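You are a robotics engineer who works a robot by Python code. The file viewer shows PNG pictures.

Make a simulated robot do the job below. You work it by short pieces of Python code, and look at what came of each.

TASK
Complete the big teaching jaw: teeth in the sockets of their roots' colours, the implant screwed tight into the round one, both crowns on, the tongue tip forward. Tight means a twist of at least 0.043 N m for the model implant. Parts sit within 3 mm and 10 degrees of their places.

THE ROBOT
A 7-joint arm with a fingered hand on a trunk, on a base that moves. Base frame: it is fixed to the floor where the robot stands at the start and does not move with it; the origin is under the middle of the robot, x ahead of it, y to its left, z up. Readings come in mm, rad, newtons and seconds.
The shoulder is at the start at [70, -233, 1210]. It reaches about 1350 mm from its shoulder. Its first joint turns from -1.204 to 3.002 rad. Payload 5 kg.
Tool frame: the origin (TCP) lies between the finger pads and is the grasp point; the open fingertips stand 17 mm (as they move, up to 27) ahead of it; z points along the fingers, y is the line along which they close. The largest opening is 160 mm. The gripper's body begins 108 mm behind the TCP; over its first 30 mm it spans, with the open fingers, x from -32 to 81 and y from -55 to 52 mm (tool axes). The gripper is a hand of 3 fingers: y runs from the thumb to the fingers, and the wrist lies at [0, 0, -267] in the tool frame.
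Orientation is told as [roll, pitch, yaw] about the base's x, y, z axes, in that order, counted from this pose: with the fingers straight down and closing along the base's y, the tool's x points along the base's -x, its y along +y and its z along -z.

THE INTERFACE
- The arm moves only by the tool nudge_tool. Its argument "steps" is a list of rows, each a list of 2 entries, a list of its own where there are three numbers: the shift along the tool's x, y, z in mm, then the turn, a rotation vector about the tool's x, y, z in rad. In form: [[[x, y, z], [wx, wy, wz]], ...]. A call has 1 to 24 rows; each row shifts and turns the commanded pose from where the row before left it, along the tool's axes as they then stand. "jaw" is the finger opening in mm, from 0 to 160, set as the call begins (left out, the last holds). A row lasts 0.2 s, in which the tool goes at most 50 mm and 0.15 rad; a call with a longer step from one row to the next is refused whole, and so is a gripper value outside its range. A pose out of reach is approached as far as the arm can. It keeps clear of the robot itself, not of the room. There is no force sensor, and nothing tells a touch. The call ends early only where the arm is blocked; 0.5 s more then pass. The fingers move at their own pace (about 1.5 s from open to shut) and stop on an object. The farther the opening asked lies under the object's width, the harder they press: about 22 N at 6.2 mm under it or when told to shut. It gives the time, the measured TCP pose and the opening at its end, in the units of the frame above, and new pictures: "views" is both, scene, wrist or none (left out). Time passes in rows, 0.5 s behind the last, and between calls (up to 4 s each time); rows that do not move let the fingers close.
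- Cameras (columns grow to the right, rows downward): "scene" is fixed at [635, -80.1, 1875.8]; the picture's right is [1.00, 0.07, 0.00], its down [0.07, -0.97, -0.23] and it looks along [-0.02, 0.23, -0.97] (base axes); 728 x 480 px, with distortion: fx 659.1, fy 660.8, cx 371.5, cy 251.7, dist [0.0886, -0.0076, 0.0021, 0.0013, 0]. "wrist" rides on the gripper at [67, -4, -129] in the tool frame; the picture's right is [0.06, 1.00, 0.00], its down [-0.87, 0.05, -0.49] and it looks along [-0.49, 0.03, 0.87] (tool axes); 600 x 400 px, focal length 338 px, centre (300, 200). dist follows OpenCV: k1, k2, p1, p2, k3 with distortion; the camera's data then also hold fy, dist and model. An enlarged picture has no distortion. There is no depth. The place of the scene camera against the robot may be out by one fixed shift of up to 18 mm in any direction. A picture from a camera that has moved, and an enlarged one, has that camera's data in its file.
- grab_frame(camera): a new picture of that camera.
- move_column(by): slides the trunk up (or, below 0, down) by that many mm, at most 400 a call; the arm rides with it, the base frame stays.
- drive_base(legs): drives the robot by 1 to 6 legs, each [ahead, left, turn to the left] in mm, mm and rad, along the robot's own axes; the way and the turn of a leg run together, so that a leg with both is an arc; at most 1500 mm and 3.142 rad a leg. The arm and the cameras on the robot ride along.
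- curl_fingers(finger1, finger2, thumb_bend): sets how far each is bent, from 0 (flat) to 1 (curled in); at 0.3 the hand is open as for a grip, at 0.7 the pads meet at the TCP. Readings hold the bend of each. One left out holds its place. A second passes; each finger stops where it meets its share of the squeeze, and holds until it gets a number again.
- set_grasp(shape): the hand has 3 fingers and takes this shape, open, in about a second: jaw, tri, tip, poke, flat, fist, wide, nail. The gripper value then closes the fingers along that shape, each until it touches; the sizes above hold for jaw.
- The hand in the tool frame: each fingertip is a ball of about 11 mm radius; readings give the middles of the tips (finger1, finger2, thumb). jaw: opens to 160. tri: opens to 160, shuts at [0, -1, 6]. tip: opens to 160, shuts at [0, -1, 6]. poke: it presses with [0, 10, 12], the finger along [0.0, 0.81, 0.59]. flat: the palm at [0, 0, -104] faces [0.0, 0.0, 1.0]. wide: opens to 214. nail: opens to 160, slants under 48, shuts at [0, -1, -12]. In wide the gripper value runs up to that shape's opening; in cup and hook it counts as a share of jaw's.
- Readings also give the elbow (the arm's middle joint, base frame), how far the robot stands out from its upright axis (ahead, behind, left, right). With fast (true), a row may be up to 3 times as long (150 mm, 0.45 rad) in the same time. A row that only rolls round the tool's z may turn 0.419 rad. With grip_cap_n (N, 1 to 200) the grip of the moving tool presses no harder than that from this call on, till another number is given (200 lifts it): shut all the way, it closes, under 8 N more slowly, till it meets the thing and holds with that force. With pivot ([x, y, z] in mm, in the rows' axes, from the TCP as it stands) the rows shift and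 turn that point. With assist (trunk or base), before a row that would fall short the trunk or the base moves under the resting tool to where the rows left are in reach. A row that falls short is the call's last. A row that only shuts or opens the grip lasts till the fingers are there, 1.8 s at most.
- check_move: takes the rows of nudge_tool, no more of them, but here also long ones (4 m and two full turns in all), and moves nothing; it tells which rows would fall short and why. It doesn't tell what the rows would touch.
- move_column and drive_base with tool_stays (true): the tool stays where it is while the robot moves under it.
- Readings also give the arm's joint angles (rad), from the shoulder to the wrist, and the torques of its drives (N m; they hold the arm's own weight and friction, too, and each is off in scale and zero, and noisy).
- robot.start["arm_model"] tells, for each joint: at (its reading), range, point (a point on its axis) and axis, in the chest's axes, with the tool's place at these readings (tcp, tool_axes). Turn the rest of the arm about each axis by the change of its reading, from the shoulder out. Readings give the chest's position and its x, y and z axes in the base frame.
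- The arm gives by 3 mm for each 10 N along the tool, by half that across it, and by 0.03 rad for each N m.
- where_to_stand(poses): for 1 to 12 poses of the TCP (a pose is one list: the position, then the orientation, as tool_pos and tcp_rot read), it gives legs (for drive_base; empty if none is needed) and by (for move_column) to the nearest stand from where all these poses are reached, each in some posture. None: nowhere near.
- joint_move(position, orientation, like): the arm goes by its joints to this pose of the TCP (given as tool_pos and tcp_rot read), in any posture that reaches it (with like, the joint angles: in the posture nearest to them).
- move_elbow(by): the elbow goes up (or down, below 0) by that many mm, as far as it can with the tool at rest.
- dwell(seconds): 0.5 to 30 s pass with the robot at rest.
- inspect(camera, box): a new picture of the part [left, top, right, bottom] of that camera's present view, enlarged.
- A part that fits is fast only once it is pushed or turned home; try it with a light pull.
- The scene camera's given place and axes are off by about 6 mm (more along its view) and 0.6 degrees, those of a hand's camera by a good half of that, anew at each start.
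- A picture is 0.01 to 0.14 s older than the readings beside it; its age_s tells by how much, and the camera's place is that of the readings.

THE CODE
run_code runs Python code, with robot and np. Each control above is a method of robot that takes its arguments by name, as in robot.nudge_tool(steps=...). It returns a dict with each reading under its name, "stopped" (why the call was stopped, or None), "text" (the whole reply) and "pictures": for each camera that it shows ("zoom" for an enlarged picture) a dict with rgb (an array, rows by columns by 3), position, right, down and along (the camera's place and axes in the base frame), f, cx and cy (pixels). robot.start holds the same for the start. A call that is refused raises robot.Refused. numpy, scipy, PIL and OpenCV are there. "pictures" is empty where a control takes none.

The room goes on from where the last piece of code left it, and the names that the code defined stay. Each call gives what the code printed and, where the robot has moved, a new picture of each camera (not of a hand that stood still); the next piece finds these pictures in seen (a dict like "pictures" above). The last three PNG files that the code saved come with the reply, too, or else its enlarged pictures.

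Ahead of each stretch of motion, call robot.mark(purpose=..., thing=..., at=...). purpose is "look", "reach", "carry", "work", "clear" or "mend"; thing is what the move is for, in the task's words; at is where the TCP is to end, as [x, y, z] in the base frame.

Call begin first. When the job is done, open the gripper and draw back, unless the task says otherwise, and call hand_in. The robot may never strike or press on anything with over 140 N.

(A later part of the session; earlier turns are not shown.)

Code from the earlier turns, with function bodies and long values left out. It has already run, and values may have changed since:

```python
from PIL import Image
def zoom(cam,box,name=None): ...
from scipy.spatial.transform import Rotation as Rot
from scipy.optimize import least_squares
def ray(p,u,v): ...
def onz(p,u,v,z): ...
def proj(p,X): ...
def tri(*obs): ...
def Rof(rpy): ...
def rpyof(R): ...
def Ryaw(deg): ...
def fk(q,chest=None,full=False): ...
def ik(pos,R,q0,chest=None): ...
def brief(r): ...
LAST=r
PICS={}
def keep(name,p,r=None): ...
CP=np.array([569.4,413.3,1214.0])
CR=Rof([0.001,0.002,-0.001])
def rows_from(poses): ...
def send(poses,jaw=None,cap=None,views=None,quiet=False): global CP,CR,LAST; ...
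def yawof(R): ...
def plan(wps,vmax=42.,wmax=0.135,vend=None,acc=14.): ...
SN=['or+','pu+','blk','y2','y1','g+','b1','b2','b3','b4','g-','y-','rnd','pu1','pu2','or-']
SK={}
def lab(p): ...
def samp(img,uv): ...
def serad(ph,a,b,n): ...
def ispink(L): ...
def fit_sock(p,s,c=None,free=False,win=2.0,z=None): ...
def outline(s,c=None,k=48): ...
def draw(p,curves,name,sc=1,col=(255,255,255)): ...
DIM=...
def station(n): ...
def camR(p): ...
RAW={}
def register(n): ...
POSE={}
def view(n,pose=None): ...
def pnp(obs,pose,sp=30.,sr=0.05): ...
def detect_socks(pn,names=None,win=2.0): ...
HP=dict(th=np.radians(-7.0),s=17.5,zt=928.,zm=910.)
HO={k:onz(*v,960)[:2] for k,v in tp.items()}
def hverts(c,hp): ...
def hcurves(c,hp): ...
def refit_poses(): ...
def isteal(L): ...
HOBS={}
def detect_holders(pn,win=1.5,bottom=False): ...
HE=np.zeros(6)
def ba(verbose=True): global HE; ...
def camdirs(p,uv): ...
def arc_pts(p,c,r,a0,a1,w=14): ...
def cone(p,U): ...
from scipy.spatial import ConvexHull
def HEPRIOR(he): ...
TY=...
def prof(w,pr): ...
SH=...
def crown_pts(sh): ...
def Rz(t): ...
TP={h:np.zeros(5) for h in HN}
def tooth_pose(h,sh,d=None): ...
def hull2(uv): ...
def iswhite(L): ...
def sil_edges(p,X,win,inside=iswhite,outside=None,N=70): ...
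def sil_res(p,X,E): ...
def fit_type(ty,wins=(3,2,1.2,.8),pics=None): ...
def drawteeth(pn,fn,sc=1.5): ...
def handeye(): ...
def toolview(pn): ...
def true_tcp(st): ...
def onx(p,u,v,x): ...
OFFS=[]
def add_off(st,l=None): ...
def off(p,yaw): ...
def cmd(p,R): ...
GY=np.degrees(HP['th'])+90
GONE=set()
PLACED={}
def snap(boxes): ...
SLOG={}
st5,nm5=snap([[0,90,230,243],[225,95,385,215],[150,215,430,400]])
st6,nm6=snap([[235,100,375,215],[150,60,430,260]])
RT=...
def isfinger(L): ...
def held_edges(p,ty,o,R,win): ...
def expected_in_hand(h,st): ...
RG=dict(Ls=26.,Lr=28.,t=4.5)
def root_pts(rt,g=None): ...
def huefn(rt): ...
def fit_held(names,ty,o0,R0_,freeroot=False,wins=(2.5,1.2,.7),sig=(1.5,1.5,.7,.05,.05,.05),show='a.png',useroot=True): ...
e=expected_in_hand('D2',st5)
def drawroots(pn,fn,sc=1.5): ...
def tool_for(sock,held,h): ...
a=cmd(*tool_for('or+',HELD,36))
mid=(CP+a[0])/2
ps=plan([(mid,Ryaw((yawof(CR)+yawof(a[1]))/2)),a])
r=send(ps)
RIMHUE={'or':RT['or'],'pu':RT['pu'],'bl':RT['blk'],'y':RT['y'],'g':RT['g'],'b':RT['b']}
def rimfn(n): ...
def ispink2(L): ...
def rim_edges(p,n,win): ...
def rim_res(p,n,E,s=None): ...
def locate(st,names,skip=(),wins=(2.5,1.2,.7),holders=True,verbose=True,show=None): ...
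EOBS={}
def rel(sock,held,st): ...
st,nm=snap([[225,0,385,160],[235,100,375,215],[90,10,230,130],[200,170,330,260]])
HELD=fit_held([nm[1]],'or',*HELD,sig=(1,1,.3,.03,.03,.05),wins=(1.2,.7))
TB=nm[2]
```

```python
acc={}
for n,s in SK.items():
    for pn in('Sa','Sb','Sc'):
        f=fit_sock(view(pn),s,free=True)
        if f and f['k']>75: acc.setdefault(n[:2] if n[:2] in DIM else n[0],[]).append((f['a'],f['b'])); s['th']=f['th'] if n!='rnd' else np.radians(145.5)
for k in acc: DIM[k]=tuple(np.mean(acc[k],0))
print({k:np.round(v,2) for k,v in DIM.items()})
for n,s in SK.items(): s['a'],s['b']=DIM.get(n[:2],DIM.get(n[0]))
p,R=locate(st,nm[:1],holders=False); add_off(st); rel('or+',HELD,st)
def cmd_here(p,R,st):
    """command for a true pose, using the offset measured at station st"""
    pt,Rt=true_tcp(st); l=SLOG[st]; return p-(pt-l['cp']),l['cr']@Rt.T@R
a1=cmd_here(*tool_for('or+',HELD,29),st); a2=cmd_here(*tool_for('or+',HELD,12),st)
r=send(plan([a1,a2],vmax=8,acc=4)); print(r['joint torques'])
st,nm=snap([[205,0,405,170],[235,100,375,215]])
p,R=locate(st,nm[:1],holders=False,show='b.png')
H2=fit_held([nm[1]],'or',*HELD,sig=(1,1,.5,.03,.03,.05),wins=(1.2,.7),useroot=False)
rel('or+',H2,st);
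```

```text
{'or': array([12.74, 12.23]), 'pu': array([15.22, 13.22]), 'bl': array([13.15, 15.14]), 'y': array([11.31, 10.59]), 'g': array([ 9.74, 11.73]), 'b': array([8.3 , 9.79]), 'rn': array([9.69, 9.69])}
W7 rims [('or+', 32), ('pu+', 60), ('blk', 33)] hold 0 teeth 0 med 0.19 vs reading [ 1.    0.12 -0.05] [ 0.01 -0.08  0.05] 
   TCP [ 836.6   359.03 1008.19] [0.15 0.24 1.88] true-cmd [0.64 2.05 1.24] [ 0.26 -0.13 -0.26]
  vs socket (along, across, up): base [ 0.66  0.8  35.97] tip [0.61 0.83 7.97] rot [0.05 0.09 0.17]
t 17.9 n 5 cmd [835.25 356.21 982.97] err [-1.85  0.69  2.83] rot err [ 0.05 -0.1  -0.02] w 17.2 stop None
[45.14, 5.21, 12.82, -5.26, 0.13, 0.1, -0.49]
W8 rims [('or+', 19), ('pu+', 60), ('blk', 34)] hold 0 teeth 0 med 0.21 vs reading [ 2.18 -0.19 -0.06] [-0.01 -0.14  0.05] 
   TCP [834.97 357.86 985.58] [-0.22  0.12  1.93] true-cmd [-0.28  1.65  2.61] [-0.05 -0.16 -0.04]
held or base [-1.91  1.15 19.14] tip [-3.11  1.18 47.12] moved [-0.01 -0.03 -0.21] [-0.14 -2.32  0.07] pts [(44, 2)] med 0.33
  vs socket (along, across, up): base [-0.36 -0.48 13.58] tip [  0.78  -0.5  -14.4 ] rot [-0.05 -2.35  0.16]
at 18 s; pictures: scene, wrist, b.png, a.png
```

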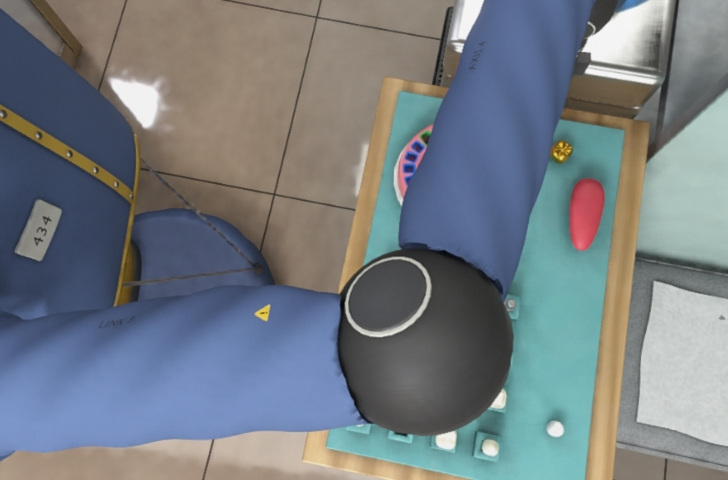

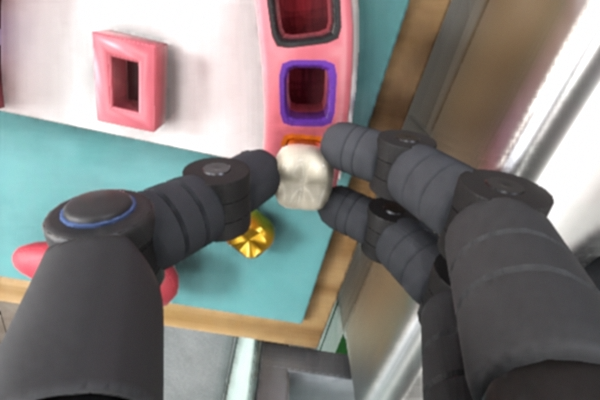

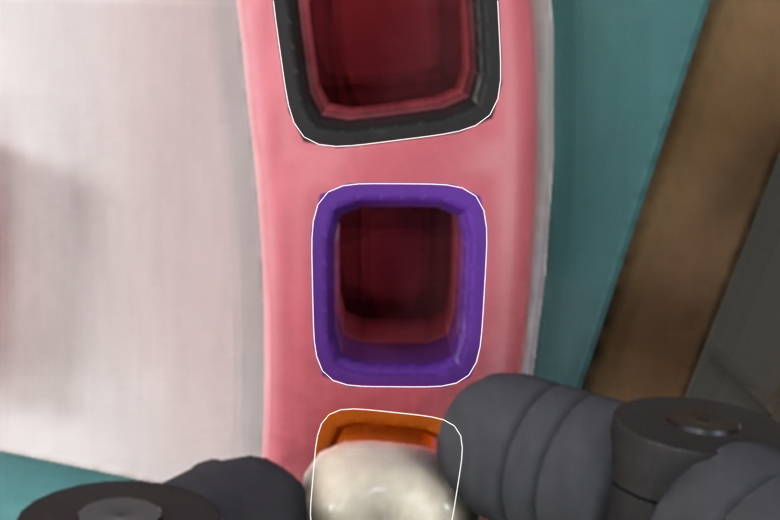

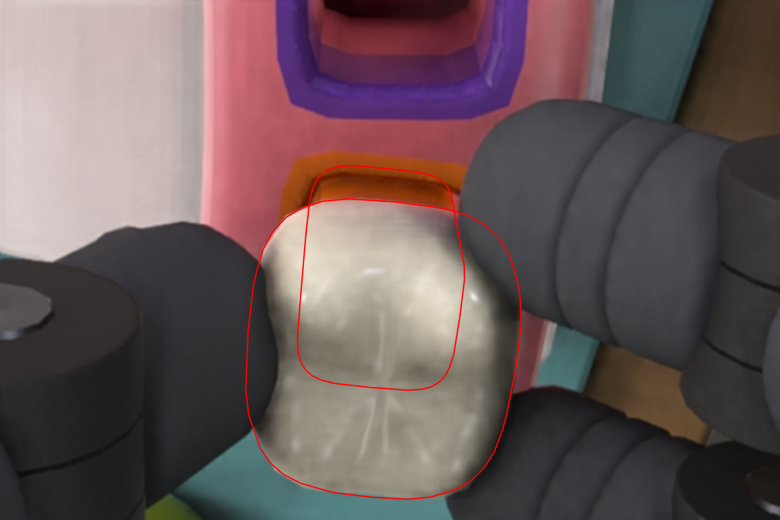

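```python
def jac(r):
    q=np.array(r['joint angles']); p,R,J=fk(q,r['chest position'],True)
    return np.array([np.r_[np.cross(a,(p-o)/1000),a] for o,a in J]).T
def force(r,ref):
    """force of the world on the tool, from the change of the joint torques"""
    dt=np.array(r['joint torques'])-np.array(ref['joint torques']); J=jac(r)[:3]; w=1/np.array([.6,.6,.4,.4,.15,.25,.1])
    return -np.linalg.lstsq(J.T*w[:,None],dt*w,rcond=None)[0]
ref=LAST; add_off(st)
robot.mark(purpose='work',thing='orange-rooted tooth',at=[float(x) for x in tool_for('or+',HELD,0)[0]])
a=cmd_here(*tool_for('or+',HELD,-3.6),st)
r=send(plan([a],vmax=6,acc=3)); print(r['joint torques'],force(r,ref),r['fingertips'])
st,nm=snap([[205,0,405,170],[235,100,375,215]])
p,R=locate(st,nm[:1],holders=False,show='b.png')
H2=fit_held([nm[1]],'or',*HELD,sig=(1,1,.5,.02,.02,.05),wins=(1.2,.7),useroot=False)
rel('or+',H2,st);
```

```text
t 19.1 n 5 cmd [836.17 356.61 966.01] err [-2.47  1.29  3.79] rot err [ 0.32 -0.12  0.26] w 17.3 stop None
[43.24, 5.26, 11.36, -5.06, 0.28, -0.6, -0.43] [-1.85 -0.37  3.6 ] [[15.4, 17.9, 5.8], [-14.4, 19.0, 6.0], [-0.1, -20.2, 4.0]]
W9 rims [('pu+', 55), ('blk', 33)] hold 0 teeth 0 med 0.15 vs reading [ 1.72 -0.41  0.49] [-0.02 -0.11  0.02] 
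   TCP [835.59 358.6  970.61] [0.47 0.1  1.94] true-cmd [-0.58  2.    4.6 ] [ 0.34 -0.19  0.19]
held or base [-1.63  0.92 19.36] tip [-2.09  0.88 47.35] moved [-0.09 -0.22 -0.01] [ 0.   -0.78  0.  ] pts [(35, 2)] med 0.37
  vs socket (along, across, up): base [-0.02  0.26 -1.59] tip [  0.38   0.47 -29.59] rot [ 0.42 -0.81  0.22]
at 19 s; pictures: scene, wrist, b.png, a.png
```

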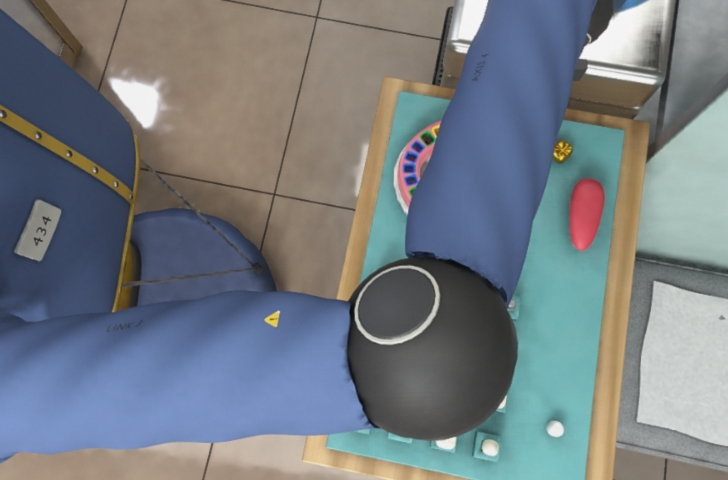

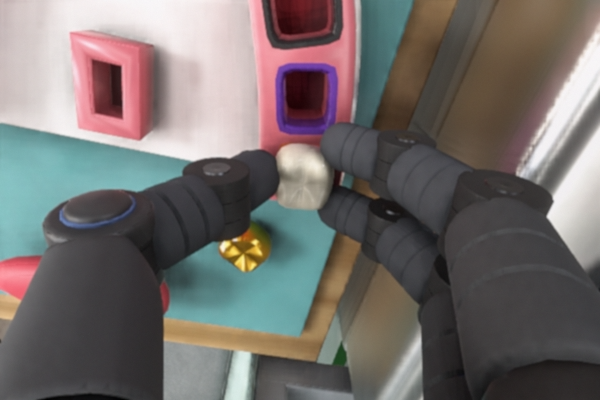

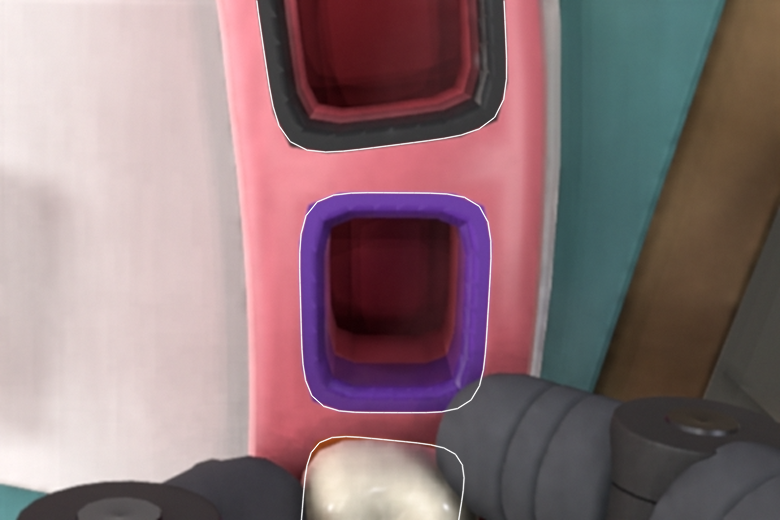

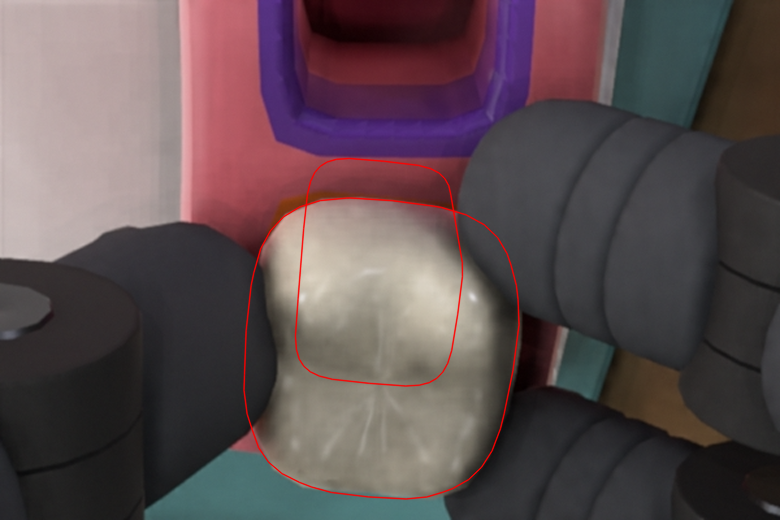

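```python
def look_seat(sock,ty,held,boxes=None,show=None):
    st,nm=snap(boxes or [[205,0,405,170],[235,100,375,215]])
    p,R=locate(st,nm[:1]+nm[2:],holders=False,verbose=False)
    H2=fit_held([nm[1]],ty,*held,sig=(1,1,.7,.015,.015,.05),wins=(1.5,.7),useroot=False,show=show)
    print('  TCP',p,'true-cmd',p-CP); return st,nm,H2,rel(sock,H2,st)
r=send(plan([(CP+[0,0,-3],CR)],vmax=2,acc=2)); print(r['joint torques'],force(r,ref))
o1=look_seat('or+','or',HELD)
r=send(plan([(CP+[0,0,7.5],CR)],vmax=3,acc=2)); print(r['joint torques'],force(r,ref))
o2=look_seat('or+','or',HELD,show='a.png')
```

```text
t 19.8 n 3 cmd [836.17 356.61 963.01] err [-2.27  1.49  6.49] rot err [ 0.32 -0.12  0.37] w 17.4 stop None
[38.98, 4.17, 9.9, -3.59, 0.38, -0.95, -0.47] [-1.92 -0.91  9.29]
held or base [-1.73  0.84 19.49] tip [-2.16  0.77 47.49] moved [-0.19 -0.3   0.13] [ 0.04 -0.75  0.51] pts [(29, 2)] med 0.66
  TCP [835.74 358.73 970.32] true-cmd [-0.44  2.12  7.31]
  vs socket (along, across, up): base [ 0.23  0.38 -2.01] tip [  0.64   0.65 -30.01] rot [ 0.56 -0.82 -0.22]
t 20.9 n 4 cmd [836.17 356.61 970.51] err [-0.57  1.59  0.29] rot err [ 0.26 -0.01  0.31] w 17.2 stop None
[47.02, 5.47, 13.41, -5.41, 0.15, -0.55, -0.38] [-0.71 -0.08 -1.77]
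held or base [-1.58  0.99 19.46] tip [-1.96  0.89 47.46] moved [-0.08 -0.13  0.1 ] [ 0.12 -0.62 -0.21] pts [(37, 2)] med 0.42
  TCP [836.13 358.09 971.38] true-cmd [-0.05  1.48  0.87]
  vs socket (along, across, up): base [ 0.41 -0.21 -0.93] tip [  0.65  -0.13 -28.93] rot [ 0.18 -0.48  0.46]
at 21 s; pictures: scene, wrist, a.png
```

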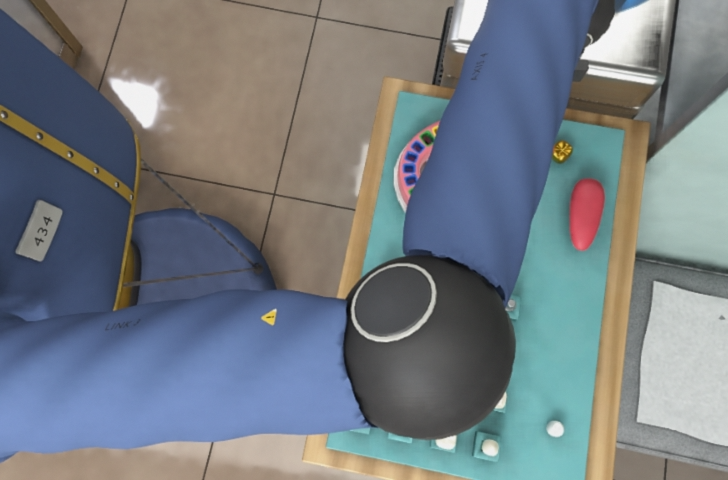

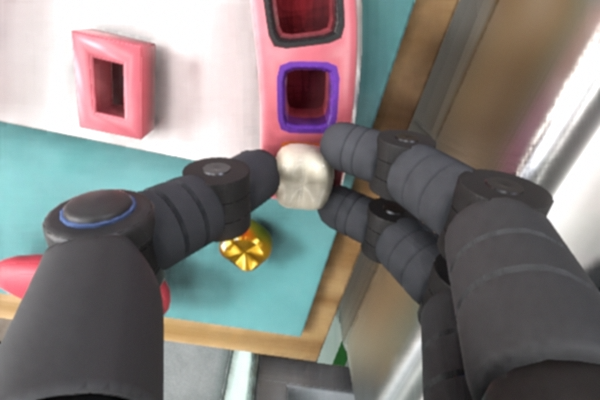

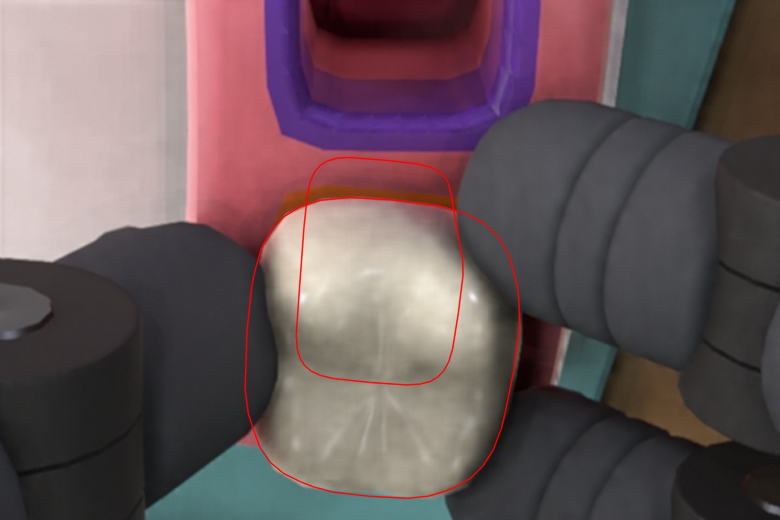

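```python
r=send(plan([(CP+[0,0,2.0],CR)],vmax=2,acc=2)); print(r['joint torques'],force(r,ref))
o2=look_seat('or+','or',HELD,show='a.png')
```

```text
t 21.8 n 2 cmd [836.17 356.61 972.51] err [-1.47  1.09  1.59] rot err [ 0.26 -0.01  0.31] w 17.2 stop None
[46.36, 5.88, 12.98, -6.04, 0.09, -0.56, -0.47] [-1.55  0.08 -1.11]
held or base [-1.65  0.99 19.56] tip [-2.05  0.89 47.55] moved [-0.14 -0.13  0.19] [ 0.12 -0.67 -0.18] pts [(33, 4)] med 0.45
  TCP [836.16 357.73 974.05] true-cmd [-0.01  1.13  1.54]
  vs socket (along, across, up): base [ 0.5  -0.55  1.64] tip [  0.73  -0.44 -26.36] rot [ 0.23 -0.47  0.44]
at 22 s; pictures: scene, wrist, a.png
```

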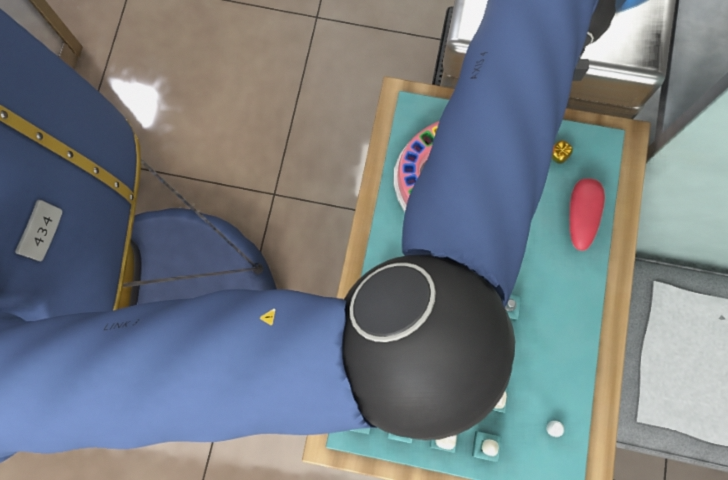

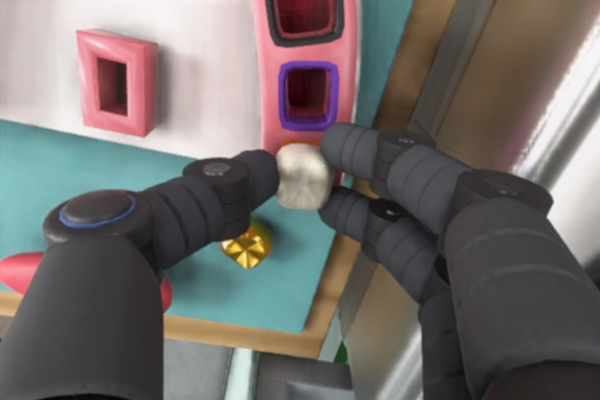

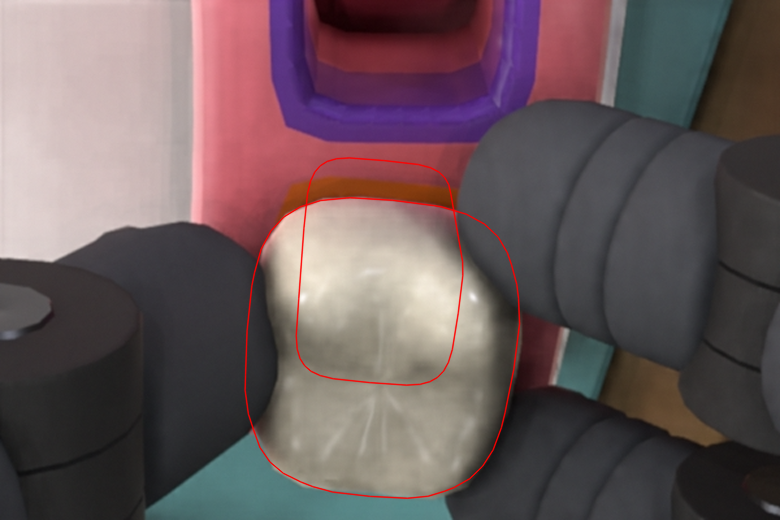

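```python
robot.mark(purpose='mend',thing='orange-rooted tooth',at=[float(x) for x in CP])
r=send([(CP.copy(),CR.copy())],jaw=30); print(r['joint torques'],r['fingertips'])
st,nm=snap([[205,0,405,170],[235,100,375,215]])
p,R=locate(st,nm[:1],holders=False)
H2=fit_held([nm[1]],'or',HELD[0]+[0,0,2.8],HELD[1],sig=(.7,.7,2,.01,.01,.05),wins=(2,1.2,.7),useroot=False)
rel('or+',H2,st);
```

```text
t 22.9 n 1 cmd [836.17 356.61 972.51] err [-1.57  1.09  1.69] rot err [ 0.26 -0.01  0.31] w 28.3 stop None
[46.51, 6.33, 13.15, -5.88, 0.14, -0.58, -0.43] [[15.3, 24.3, 6.1], [-15.4, 25.6, 6.6], [0.0, -27.0, 5.3]]
W13 rims [('or+', 17), ('pu+', 60), ('blk', 33)] hold 0 teeth 0 med 0.22 vs reading [0.47 0.4  0.05] [ 0.02 -0.06  0.01] 
   TCP [836.14 357.79 974.3 ] [0.4  0.32 1.98] true-cmd [-0.03  1.18  1.8 ] [0.26 0.03 0.23]
held or base [-1.61  1.02 23.28] tip [-1.9   0.95 51.28] moved [-0.13 -0.11  1.12] [ 0.06 -0.44  0.16] pts [(63, 3)] med 0.28
  vs socket (along, across, up): base [ 0.42 -0.44 -1.83] tip [  0.54  -0.32 -29.83] rot [ 0.26 -0.25  0.1 ]
at 23 s; pictures: scene, wrist, a.png
```

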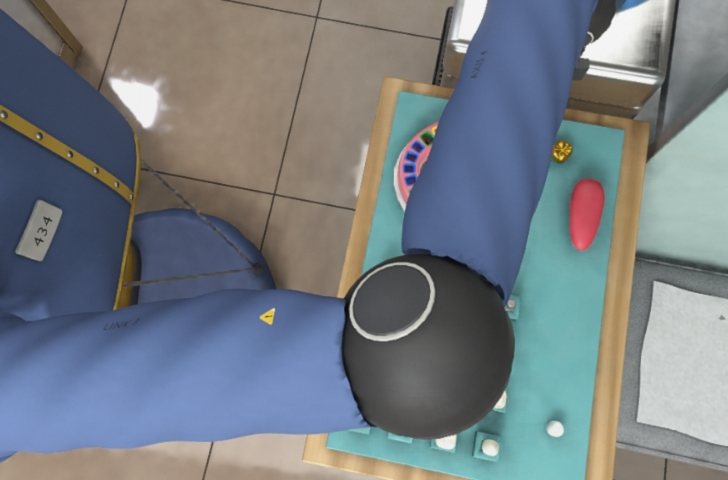

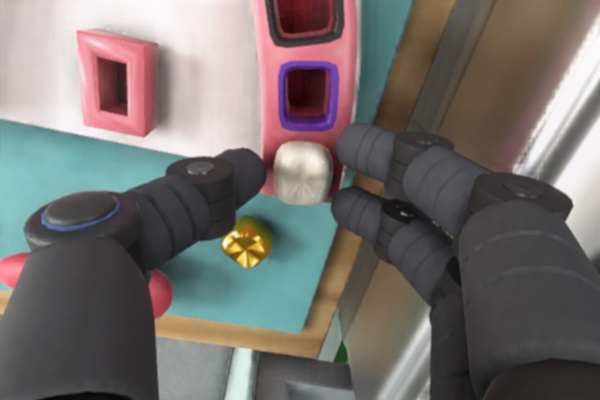

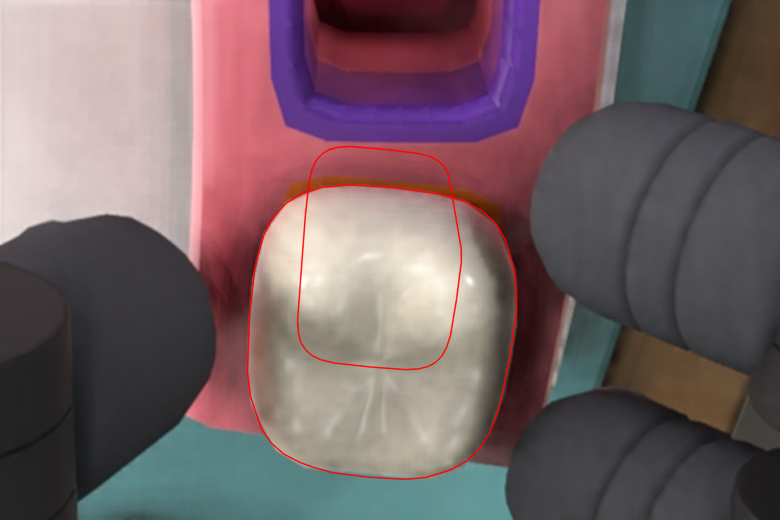

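```python
ZSEAT=CP[2]; ref=LAST
r=send([(CP.copy(),CR.copy())]+plan([(CP+[0,0,34],CR)],vmax=12,acc=5),jaw=0); print(r['joint torques'],force(r,ref),r['fingertips'])
st,nm=snap([[205,0,405,170],[235,100,375,215]])
p,R=locate(st,nm[:1],holders=False)
HELD=fit_held([nm[1]],'or',*H2,sig=(1,1,.7,.03,.03,.05),wins=(2,1.2,.7))
rel('or+',HELD,st);
```

```text
t 25.2 n 7 cmd [ 836.17  356.61 1006.51] err [0.13 1.09 2.59] rot err [ 0.26 -0.01  0.31] w 15.4 stop None
[46.28, 6.31, 13.57, -5.98, 0.12, -0.62, -0.41] [ 0.11 -0.1  -0.26] [[14.9, 16.6, 5.5], [-15.4, 19.6, 6.7], [0.3, -17.7, 4.3]]
W14 rims [('or+', 28), ('pu+', 60), ('blk', 33)] hold 0 teeth 0 med 0.15 vs reading [ 0.44 -0.14  0.01] [-0.01 -0.05  0.05] 
   TCP [ 836.72  357.83 1008.42] [0.32 0.36 1.95] true-cmd [0.55 1.22 1.91] [0.17 0.06 0.21]
held or base [-1.95  1.1  23.37] tip [-2.18 -0.02 51.34] moved [-0.37  0.71  0.1 ] [2.11 0.06 2.14] pts [(51, 30)] med 0.28
  vs socket (along, across, up): base [ 1.32 -0.34 32.19] tip [ 1.43 -1.3   4.21] rot [-1.96 -0.25 -2.04]
at 25 s; pictures: scene, wrist, a.png
```

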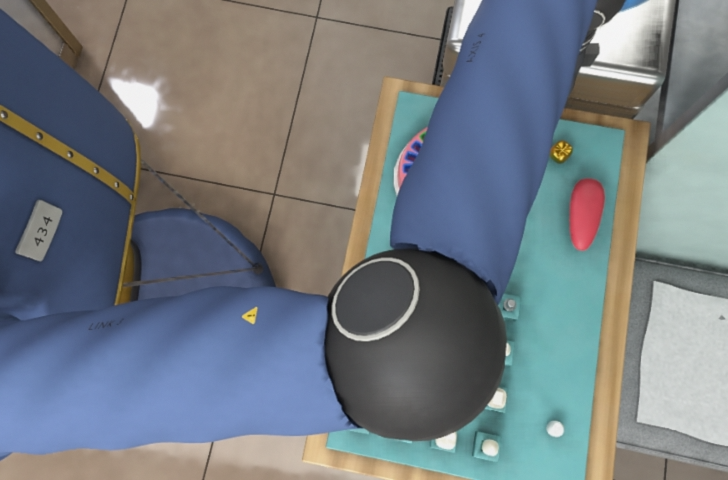

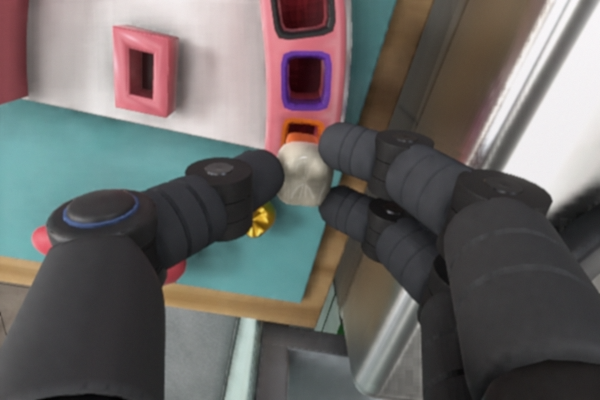

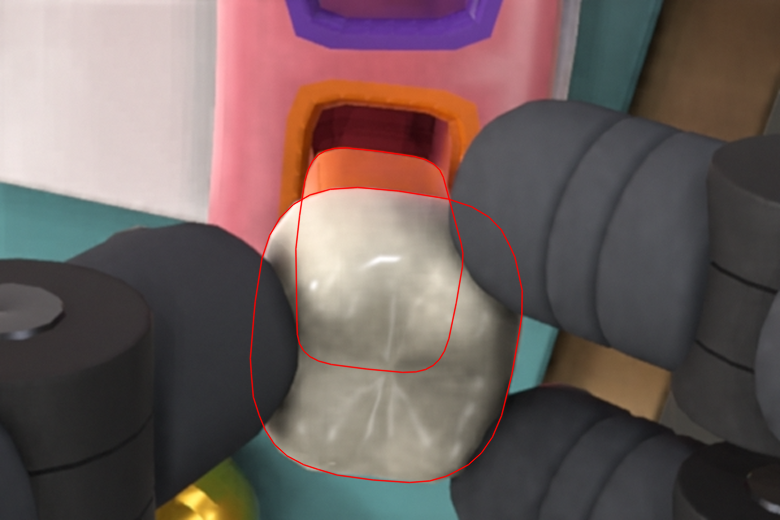

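```python
ref=LAST; sth=st
robot.mark(purpose='work',thing='orange-rooted tooth',at=[float(x) for x in tool_for('or+',HELD,-1.8)[0]])
a1=cmd_here(*tool_for('or+',HELD,28),sth); a2=cmd_here(*tool_for('or+',HELD,1.5),sth)
r=send(plan([a1,a2],vmax=8,acc=4)); print(r['joint torques'],force(r,ref)); o=look_seat('or+','or',HELD)
r=send(plan([(CP+[0,0,-10.5],CR)],vmax=4,acc=3)); print(r['joint torques'],force(r,ref),r['fingertips']); o=look_seat('or+','or',HELD,show='a.png')
```

```text
t 26.8 n 6 cmd [835.01 356.1  975.76] err [-1.71  0.9   0.84] rot err [-0.12  0.14  0.09] w 15.5 stop None
[46.63, 6.16, 13.67, -5.32, 0.33, -0.74, -0.48] [ 0.3  -0.45  0.11]
held or base [-2.    1.18 23.34] tip [-2.45  0.02 51.31] moved [ 0.07  0.11 -0.03] [ 0.09 -0.41 -0.6 ] pts [(35, 3)] med 0.32
  TCP [835.54 357.36 977.53] true-cmd [0.54 1.26 1.77]
  vs socket (along, across, up): base [0.05 0.08 1.39] tip [  0.29   0.02 -26.61] rot [-0.12 -0.48  0.43]
t 27.9 n 4 cmd [835.01 356.1  965.26] err [-0.21  0.9   6.34] rot err [0.12 0.04 0.09] w 16.4 stop None
[39.04, 3.16, 9.08, -3.93, 0.31, -0.75, -0.48] [-0.73 -1.03 11.67] [[14.7, 16.8, 4.7], [-14.8, 20.1, 5.8], [0.3, -17.7, 4.3]]
held or base [-2.3   0.99 22.98] tip [-2.62 -0.17 50.95] moved [-0.29 -0.09 -0.39] [ 0.07 -0.19  0.34] pts [(32, 2)] med 0.35
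  TCP [835.69 357.37 972.93] true-cmd [0.68 1.27 7.67]
  vs socket (along, across, up): base [ 0.62 -0.02 -2.84] tip [  0.85  -0.01 -30.84] rot [ 0.03 -0.48 -0.54]
at 28 s; pictures: scene, wrist, a.png
```

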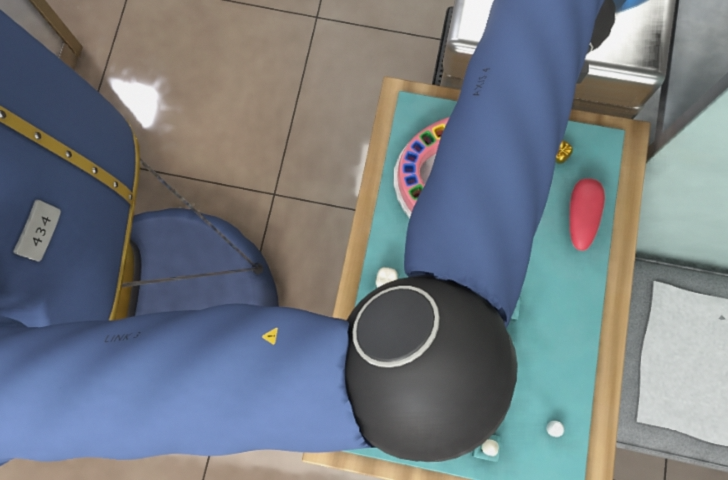

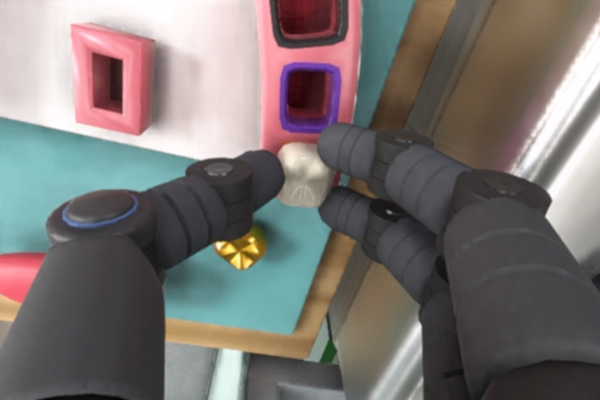

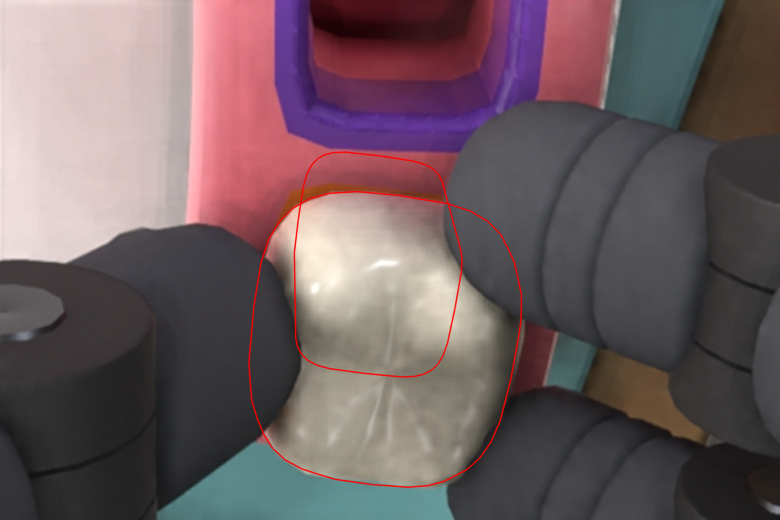

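```python
r=send(plan([(CP+[0,0,7.6],CR)],vmax=3,acc=2)); print(r['joint torques'],force(r,ref),r['fingertips']); o=look_seat('or+','or',o[2],show='a.png')
```

```text
t 29.2 n 4 cmd [835.01 356.1  972.86] err [-1.11  2.    0.84] rot err [0.11 0.1  0.09] w 15.5 stop None
[46.45, 5.32, 13.45, -5.09, 0.2, -0.36, -0.48] [ 1.2  -0.17  0.33] [[14.5, 16.9, 5.8], [-14.7, 20.4, 7.7], [0.1, -19.3, 4.8]]
held or base [-2.18  1.   23.18] tip [-2.83 -0.23 51.14] moved [0.31 0.06 0.2 ] [ 0.17 -0.64 -0.82] pts [(32, 2)] med 0.33
  TCP [835.01 357.19 974.71] true-cmd [0.   1.09 1.85]
  vs socket (along, across, up): base [-0.26 -0.23 -1.28] tip [  0.22  -0.3  -29.27] rot [-0.14 -0.98  0.26]
at 29 s; pictures: scene, wrist, a.png
```

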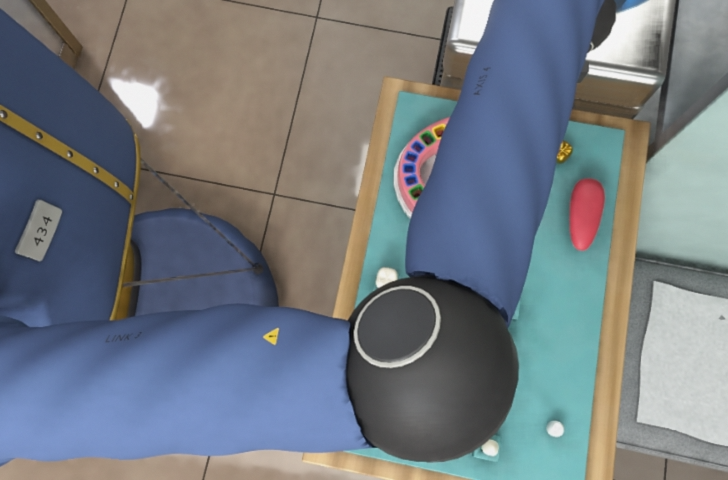

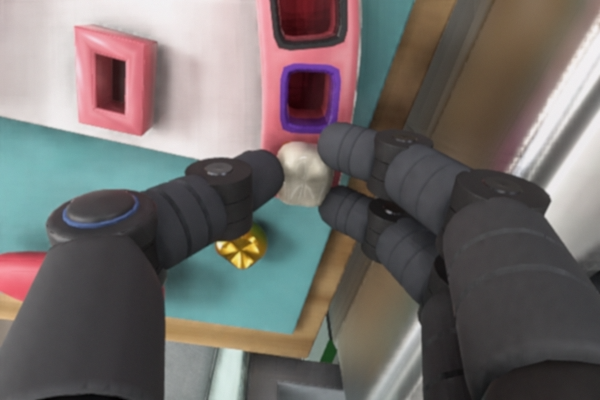

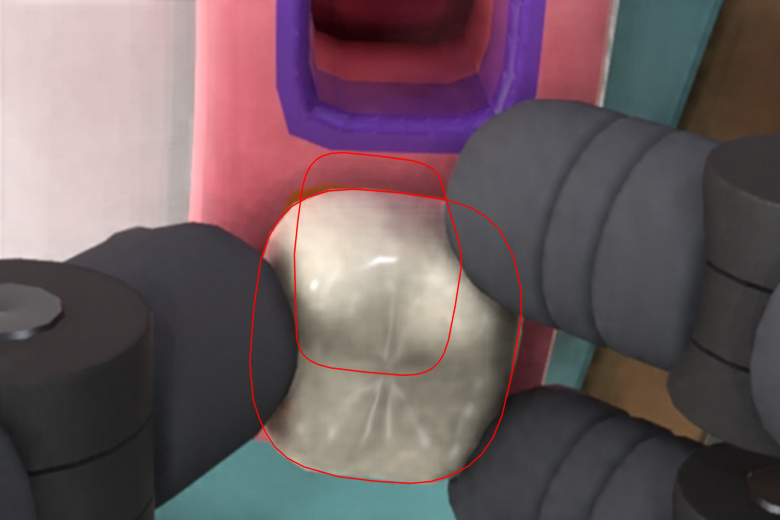

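```python
r=send([(CP+[0,0,0.8],CR)]); print(r['joint torques'],force(r,ref),r['fingertips']); o=look_seat('or+','or',o[2],show='a.png')
```

```text
t 29.7 n 1 cmd [835.01 356.1  973.66] err [-0.81  0.9   2.74] rot err [0.06 0.09 0.03] w 14.9 stop None
[46.75, 5.68, 13.79, -5.31, 0.2, -0.46, -0.48] [ 1.   -0.18 -0.32] [[14.5, 16.9, 5.8], [-14.7, 20.4, 7.7], [-0.2, -19.3, 5.3]]
held or base [-2.27  0.9  23.28] tip [-3.2  -0.38 51.24] moved [ 0.09 -0.07  0.11] [ 0.1  -0.6   0.59] pts [(31, 3)] med 0.27
  TCP [835.02 357.2  975.86] true-cmd [0.02 1.09 2.2 ]
  vs socket (along, across, up): base [-0.15 -0.31 -0.23] tip [  0.6   -0.42 -28.22] rot [-0.21 -1.55 -0.32]
at 30 s; pictures: scene, wrist, a.png
```

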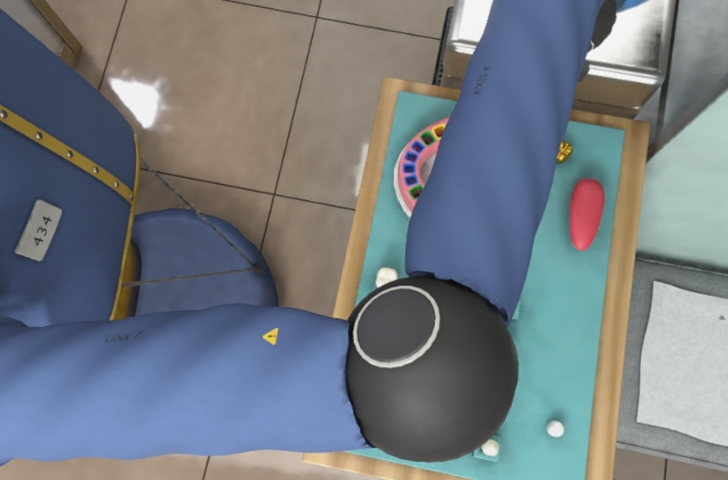

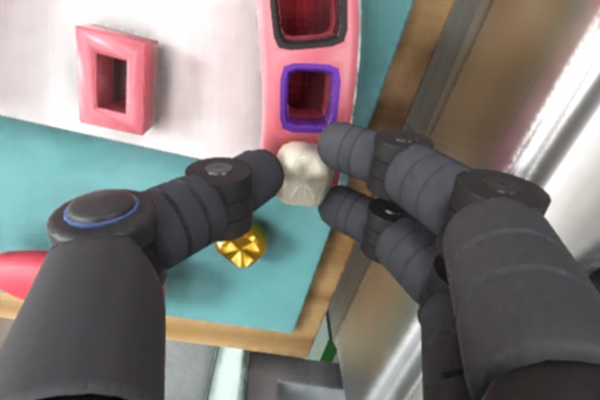

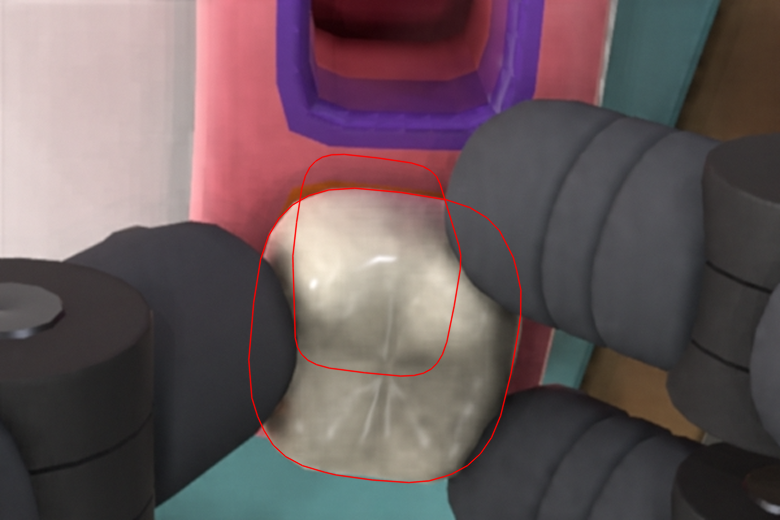

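```python
OFFS[:]=[o for o in OFFS if o[4]!='W8']
for s_ in('W14','W15'): add_off(s_,SLOG[s_])
DZ=13.65
def seat_h(ty): return SH[ty]['z0']+DZ-SK['or+']['c'][2]
def mark_placed(sock,ty): PLACED[sock]=(ty,SK[sock]['c']+[0,0,seat_h(ty)],Rz(SK[sock]['th']))
mark_placed('or+','or')
def lerpR(Ra,Rb,t):
    a,b=rpyof(Ra),rpyof(Rb); b[2]=a[2]+(b[2]-a[2]+np.pi)%(2*np.pi)-np.pi; return Rof(a+(b-a)*t)
def arch(target,up=36,down=40,top=None,vmax=46,acc=13,wmax=0.146):
    """straight up, over and straight down to the target (a command pose)"""
    p1,R1=target; z0=CP[2]+up; z1=p1[2]+down; top=top or max(z0,z1)+16
    A=np.r_[CP[:2],z0]; B=np.r_[p1[:2],z1]; L=np.linalg.norm(B[:2]-A[:2]); k=min(0.3,45/L)
    M1=A+(B-A)*k; M2=A+(B-A)*(1-k); M1[2]=M2[2]=top
    w=([(A,CR)] if up>0 else [])+[(M1,lerpR(CR,R1,k)),(M2,lerpR(CR,R1,1-k))]+([(B,R1)] if down>0 else [])+[(p1,R1)]
    return plan(w,vmax=vmax,acc=acc,wmax=wmax)
def hold(): return [(CP.copy(),CR.copy())]
def fl(p): return [float(round(x,1)) for x in p]
robot.mark(purpose='clear',thing='orange-rooted tooth',at=fl(CP))
r=send([(CP+[0,0,-1.6],CR)],quiet=True)
r=send(hold(),jaw=38,quiet=True)
Rg=Ryaw(GY); pg=np.r_[HO['A1'],957.5]-Rg@[0,0.6,0]
robot.mark(purpose='reach',thing='purple-rooted tooth',at=fl(pg))
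ps=arch(cmd(pg,Rg)); print(len(ps))
r=send(ps)
st,nm=snap([[225,95,385,215],[130,200,440,400],[0,90,230,243]])
p,R=locate(st,nm); add_off(st); EXP=expected_in_hand('A1',st); print('in hand',EXP[0])
drawteeth(nm[0],'a.png',1)
```

```text
15
t 35.1 n 15 cmd [655.8  104.16 956.06] err [-1.6   0.44  1.74] rot err [ 0.25 -0.21 -0.18] w 37.4 stop None
W19 rims [('b3', 19), ('b4', 41), ('g-', 45), ('y-', 53), ('rnd', 60), ('pu1', 28)] hold 27 teeth 3 med 0.2 vs reading [0.03 0.01 0.4 ] [ 0.01 -0.12 -0.  ] 
   TCP [654.26 105.78 957.88] [-0.12 -0.16 82.53] true-cmd [-1.54  1.62  1.82] [ 0.24 -0.22 -0.26]
in hand [-0.21 -0.61 19.83]
at 35 s; pictures: scene, wrist, a.png
```

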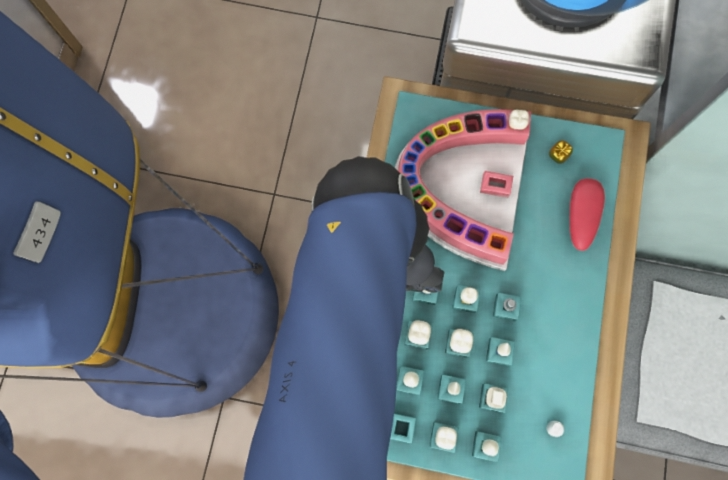

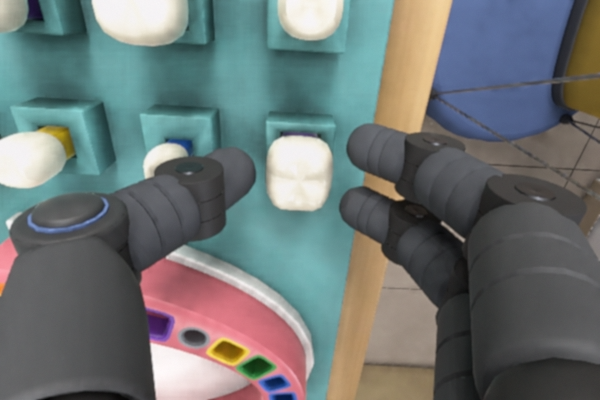

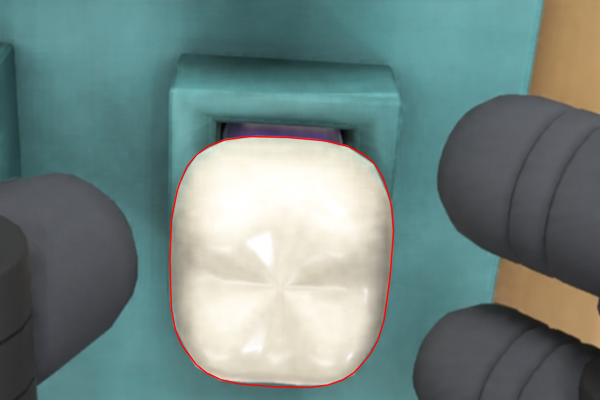

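```python
for k,kk in(('or','or'),('pu','pu'),('blk','bl'),('y','y'),('g','g'),('b','b')): RT[k]['ra'],RT[k]['rb']=DIM[kk][0]-3.67,DIM[kk][1]-3.67
for h in TP: TP[h][:]=0
def settype(ty): RG['Ls']=SH[ty]['z0']-915.8
def hover_look(sock,ty,guess,boxes=None,sig=(1.5,1.5,.7,.05,.05,.06),off=True):
    settype(ty); st,nm=snap(boxes or [[205,0,405,170],[235,100,375,215],[170,200,420,400]])
    p,R=locate(st,nm[:1]+nm[2:],holders=False,show='b.png')
    if off: add_off(st)
    H=fit_held([nm[1]],ty,*guess,sig=sig); rel(sock,H,st); return st,H
GONE.add('A1')
robot.mark(purpose='carry',thing='purple-rooted tooth',at=fl(tool_for('pu+',EXP,seat_h('pu'))[0]))
EXP=(EXP[0]*[1,0,1]+[0,1,0],Ryaw(GY).T@Rz(HP['th']+np.pi/2))
ps=hold()+arch(cmd(*tool_for('pu+',EXP,36)),up=38,down=10,top=1036); print(len(ps))
r=send(ps,jaw=0); print(r['fingertips'])
sth,HELD=hover_look('pu+','pu',EXP)
```

```text
15
t 39.0 n 15 cmd [ 804.26  355.75 1007.07] err [0.64 1.25 1.03] rot err [-0.04  0.07  0.04] w 21.4 stop None
[[15.0, 20.4, 5.5], [-14.9, 20.8, 5.8], [-0.3, -21.1, 3.8]]
W20 rims [('pu+', 33), ('blk', 60), ('y2', 38)] hold 0 teeth 0 med 0.12 vs reading [0.86 0.47 1.02] [ 0.04 -0.08  0.05] 
   TCP [ 805.72  357.36 1009.  ] [-0.23  0.09  4.92] true-cmd [1.46 1.61 1.92] [-0.04  0.05 -0.08]
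held pu base [-0.34  1.77 19.26] tip [-0.44  4.29 47.14] moved [-0.08 -0.48 -0.52] [-5.17 -0.25 -0.9 ] pts [(38, 13)] med 0.3
  vs socket (along, across, up): base [ 0.97  0.65 36.88] tip [1.02 3.06 8.99] rot [ 4.94 -0.16  0.83]
at 39 s; pictures: scene, wrist, b.png, a.png
```

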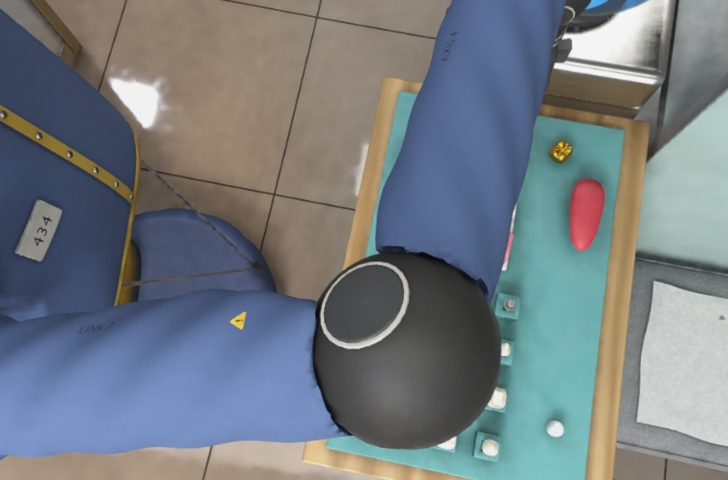

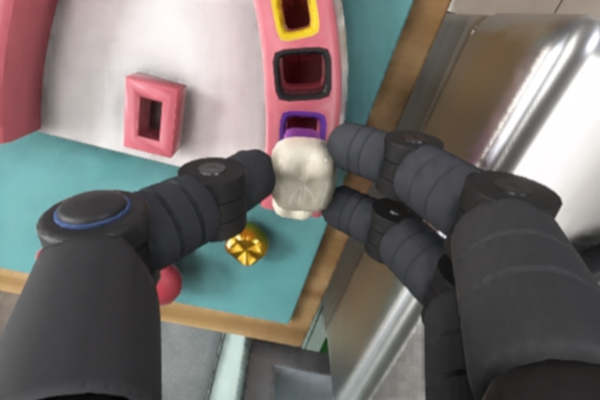

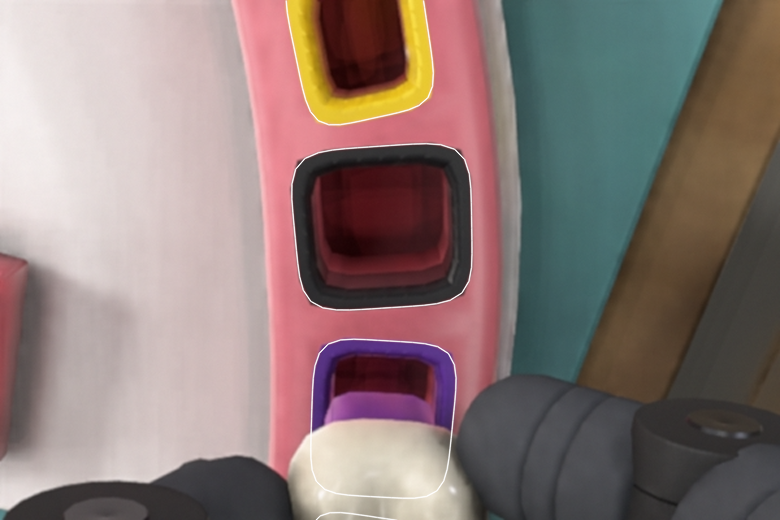

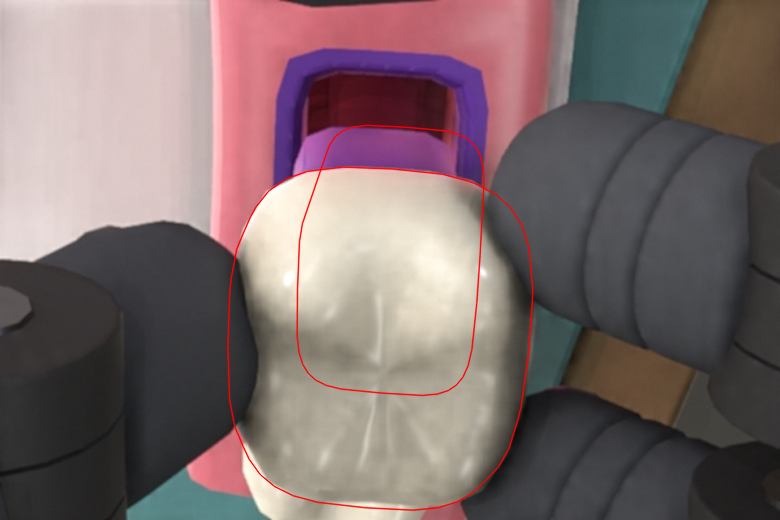

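```python
def held_edges(p,ty,o,R,win):
    C=crown_pts(SH[ty])@R.T+o; rt=RT[ty]; Q=root_pts(rt)@R.T+o; L=lab(p)
    Ec,mp=sil_edges(p,C,win,N=120)
    # the root's own shade, sampled on its visible face
    sx=np.sign((R.T@(p['position']-o))[0])
    F=np.array([[sx*rt['ra'],y*rt['rb'],-z*RG['Ls']] for y in np.linspace(-.6,.6,7) for z in np.linspace(.3,.9,9)])@R.T+o
    uv=proj(p,F); uv=uv[sil_res(p,C,uv)*mp>0.7]; V=samp(L,uv) if len(uv) else np.zeros((0,3)); V=V[huefn(rt)(V)]
    if len(V)<4: return Ec,mp,np.zeros((0,2)),mp
    c=np.median(V,0); fr=lambda S:huefn(rt)(S)&(np.abs(S[...,0]-c[0])<11)
    ou=lambda S:(np.linalg.norm((S-c)*[1.5,1,1],axis=-1)>13)&~iswhite(S)&~isfinger(S)
    Er,mr=sil_edges(p,Q,win,inside=fr,outside=ou,N=160)
    if len(Er): Er=Er[sil_res(p,C,Er)*mp>0.6]
    DBG[:]=[Ec,Er]
    return Ec,mp,Er,mr
DBG=[None,None]
def bigzoom(st,box=(262,112,346,168)):
    n=st+'z'; keep(n,zoom('wrist',box)); return n
nz=bigzoom(sth)
HELD=fit_held([nz,sth+'b'],'pu',*EXP,wins=(1.5,1.0,.6),sig=(1.5,1.5,.7,.04,.04,.06)); rel('pu+',HELD,sth);
```

```text
held pu base [-0.39  0.72 19.16] tip [-0.85 -0.14 47.15] moved [ 0.05  0.15 -0.66] [ 1.77 -0.95  0.34] pts [(26, 16), (36, 11)] med 0.21
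  vs socket (along, across, up): base [ 1.02 -0.39 36.98] tip [ 1.43 -1.37  9.  ] rot [-2.   -0.86 -0.4 ]
at 39 s; pictures: a.png
```

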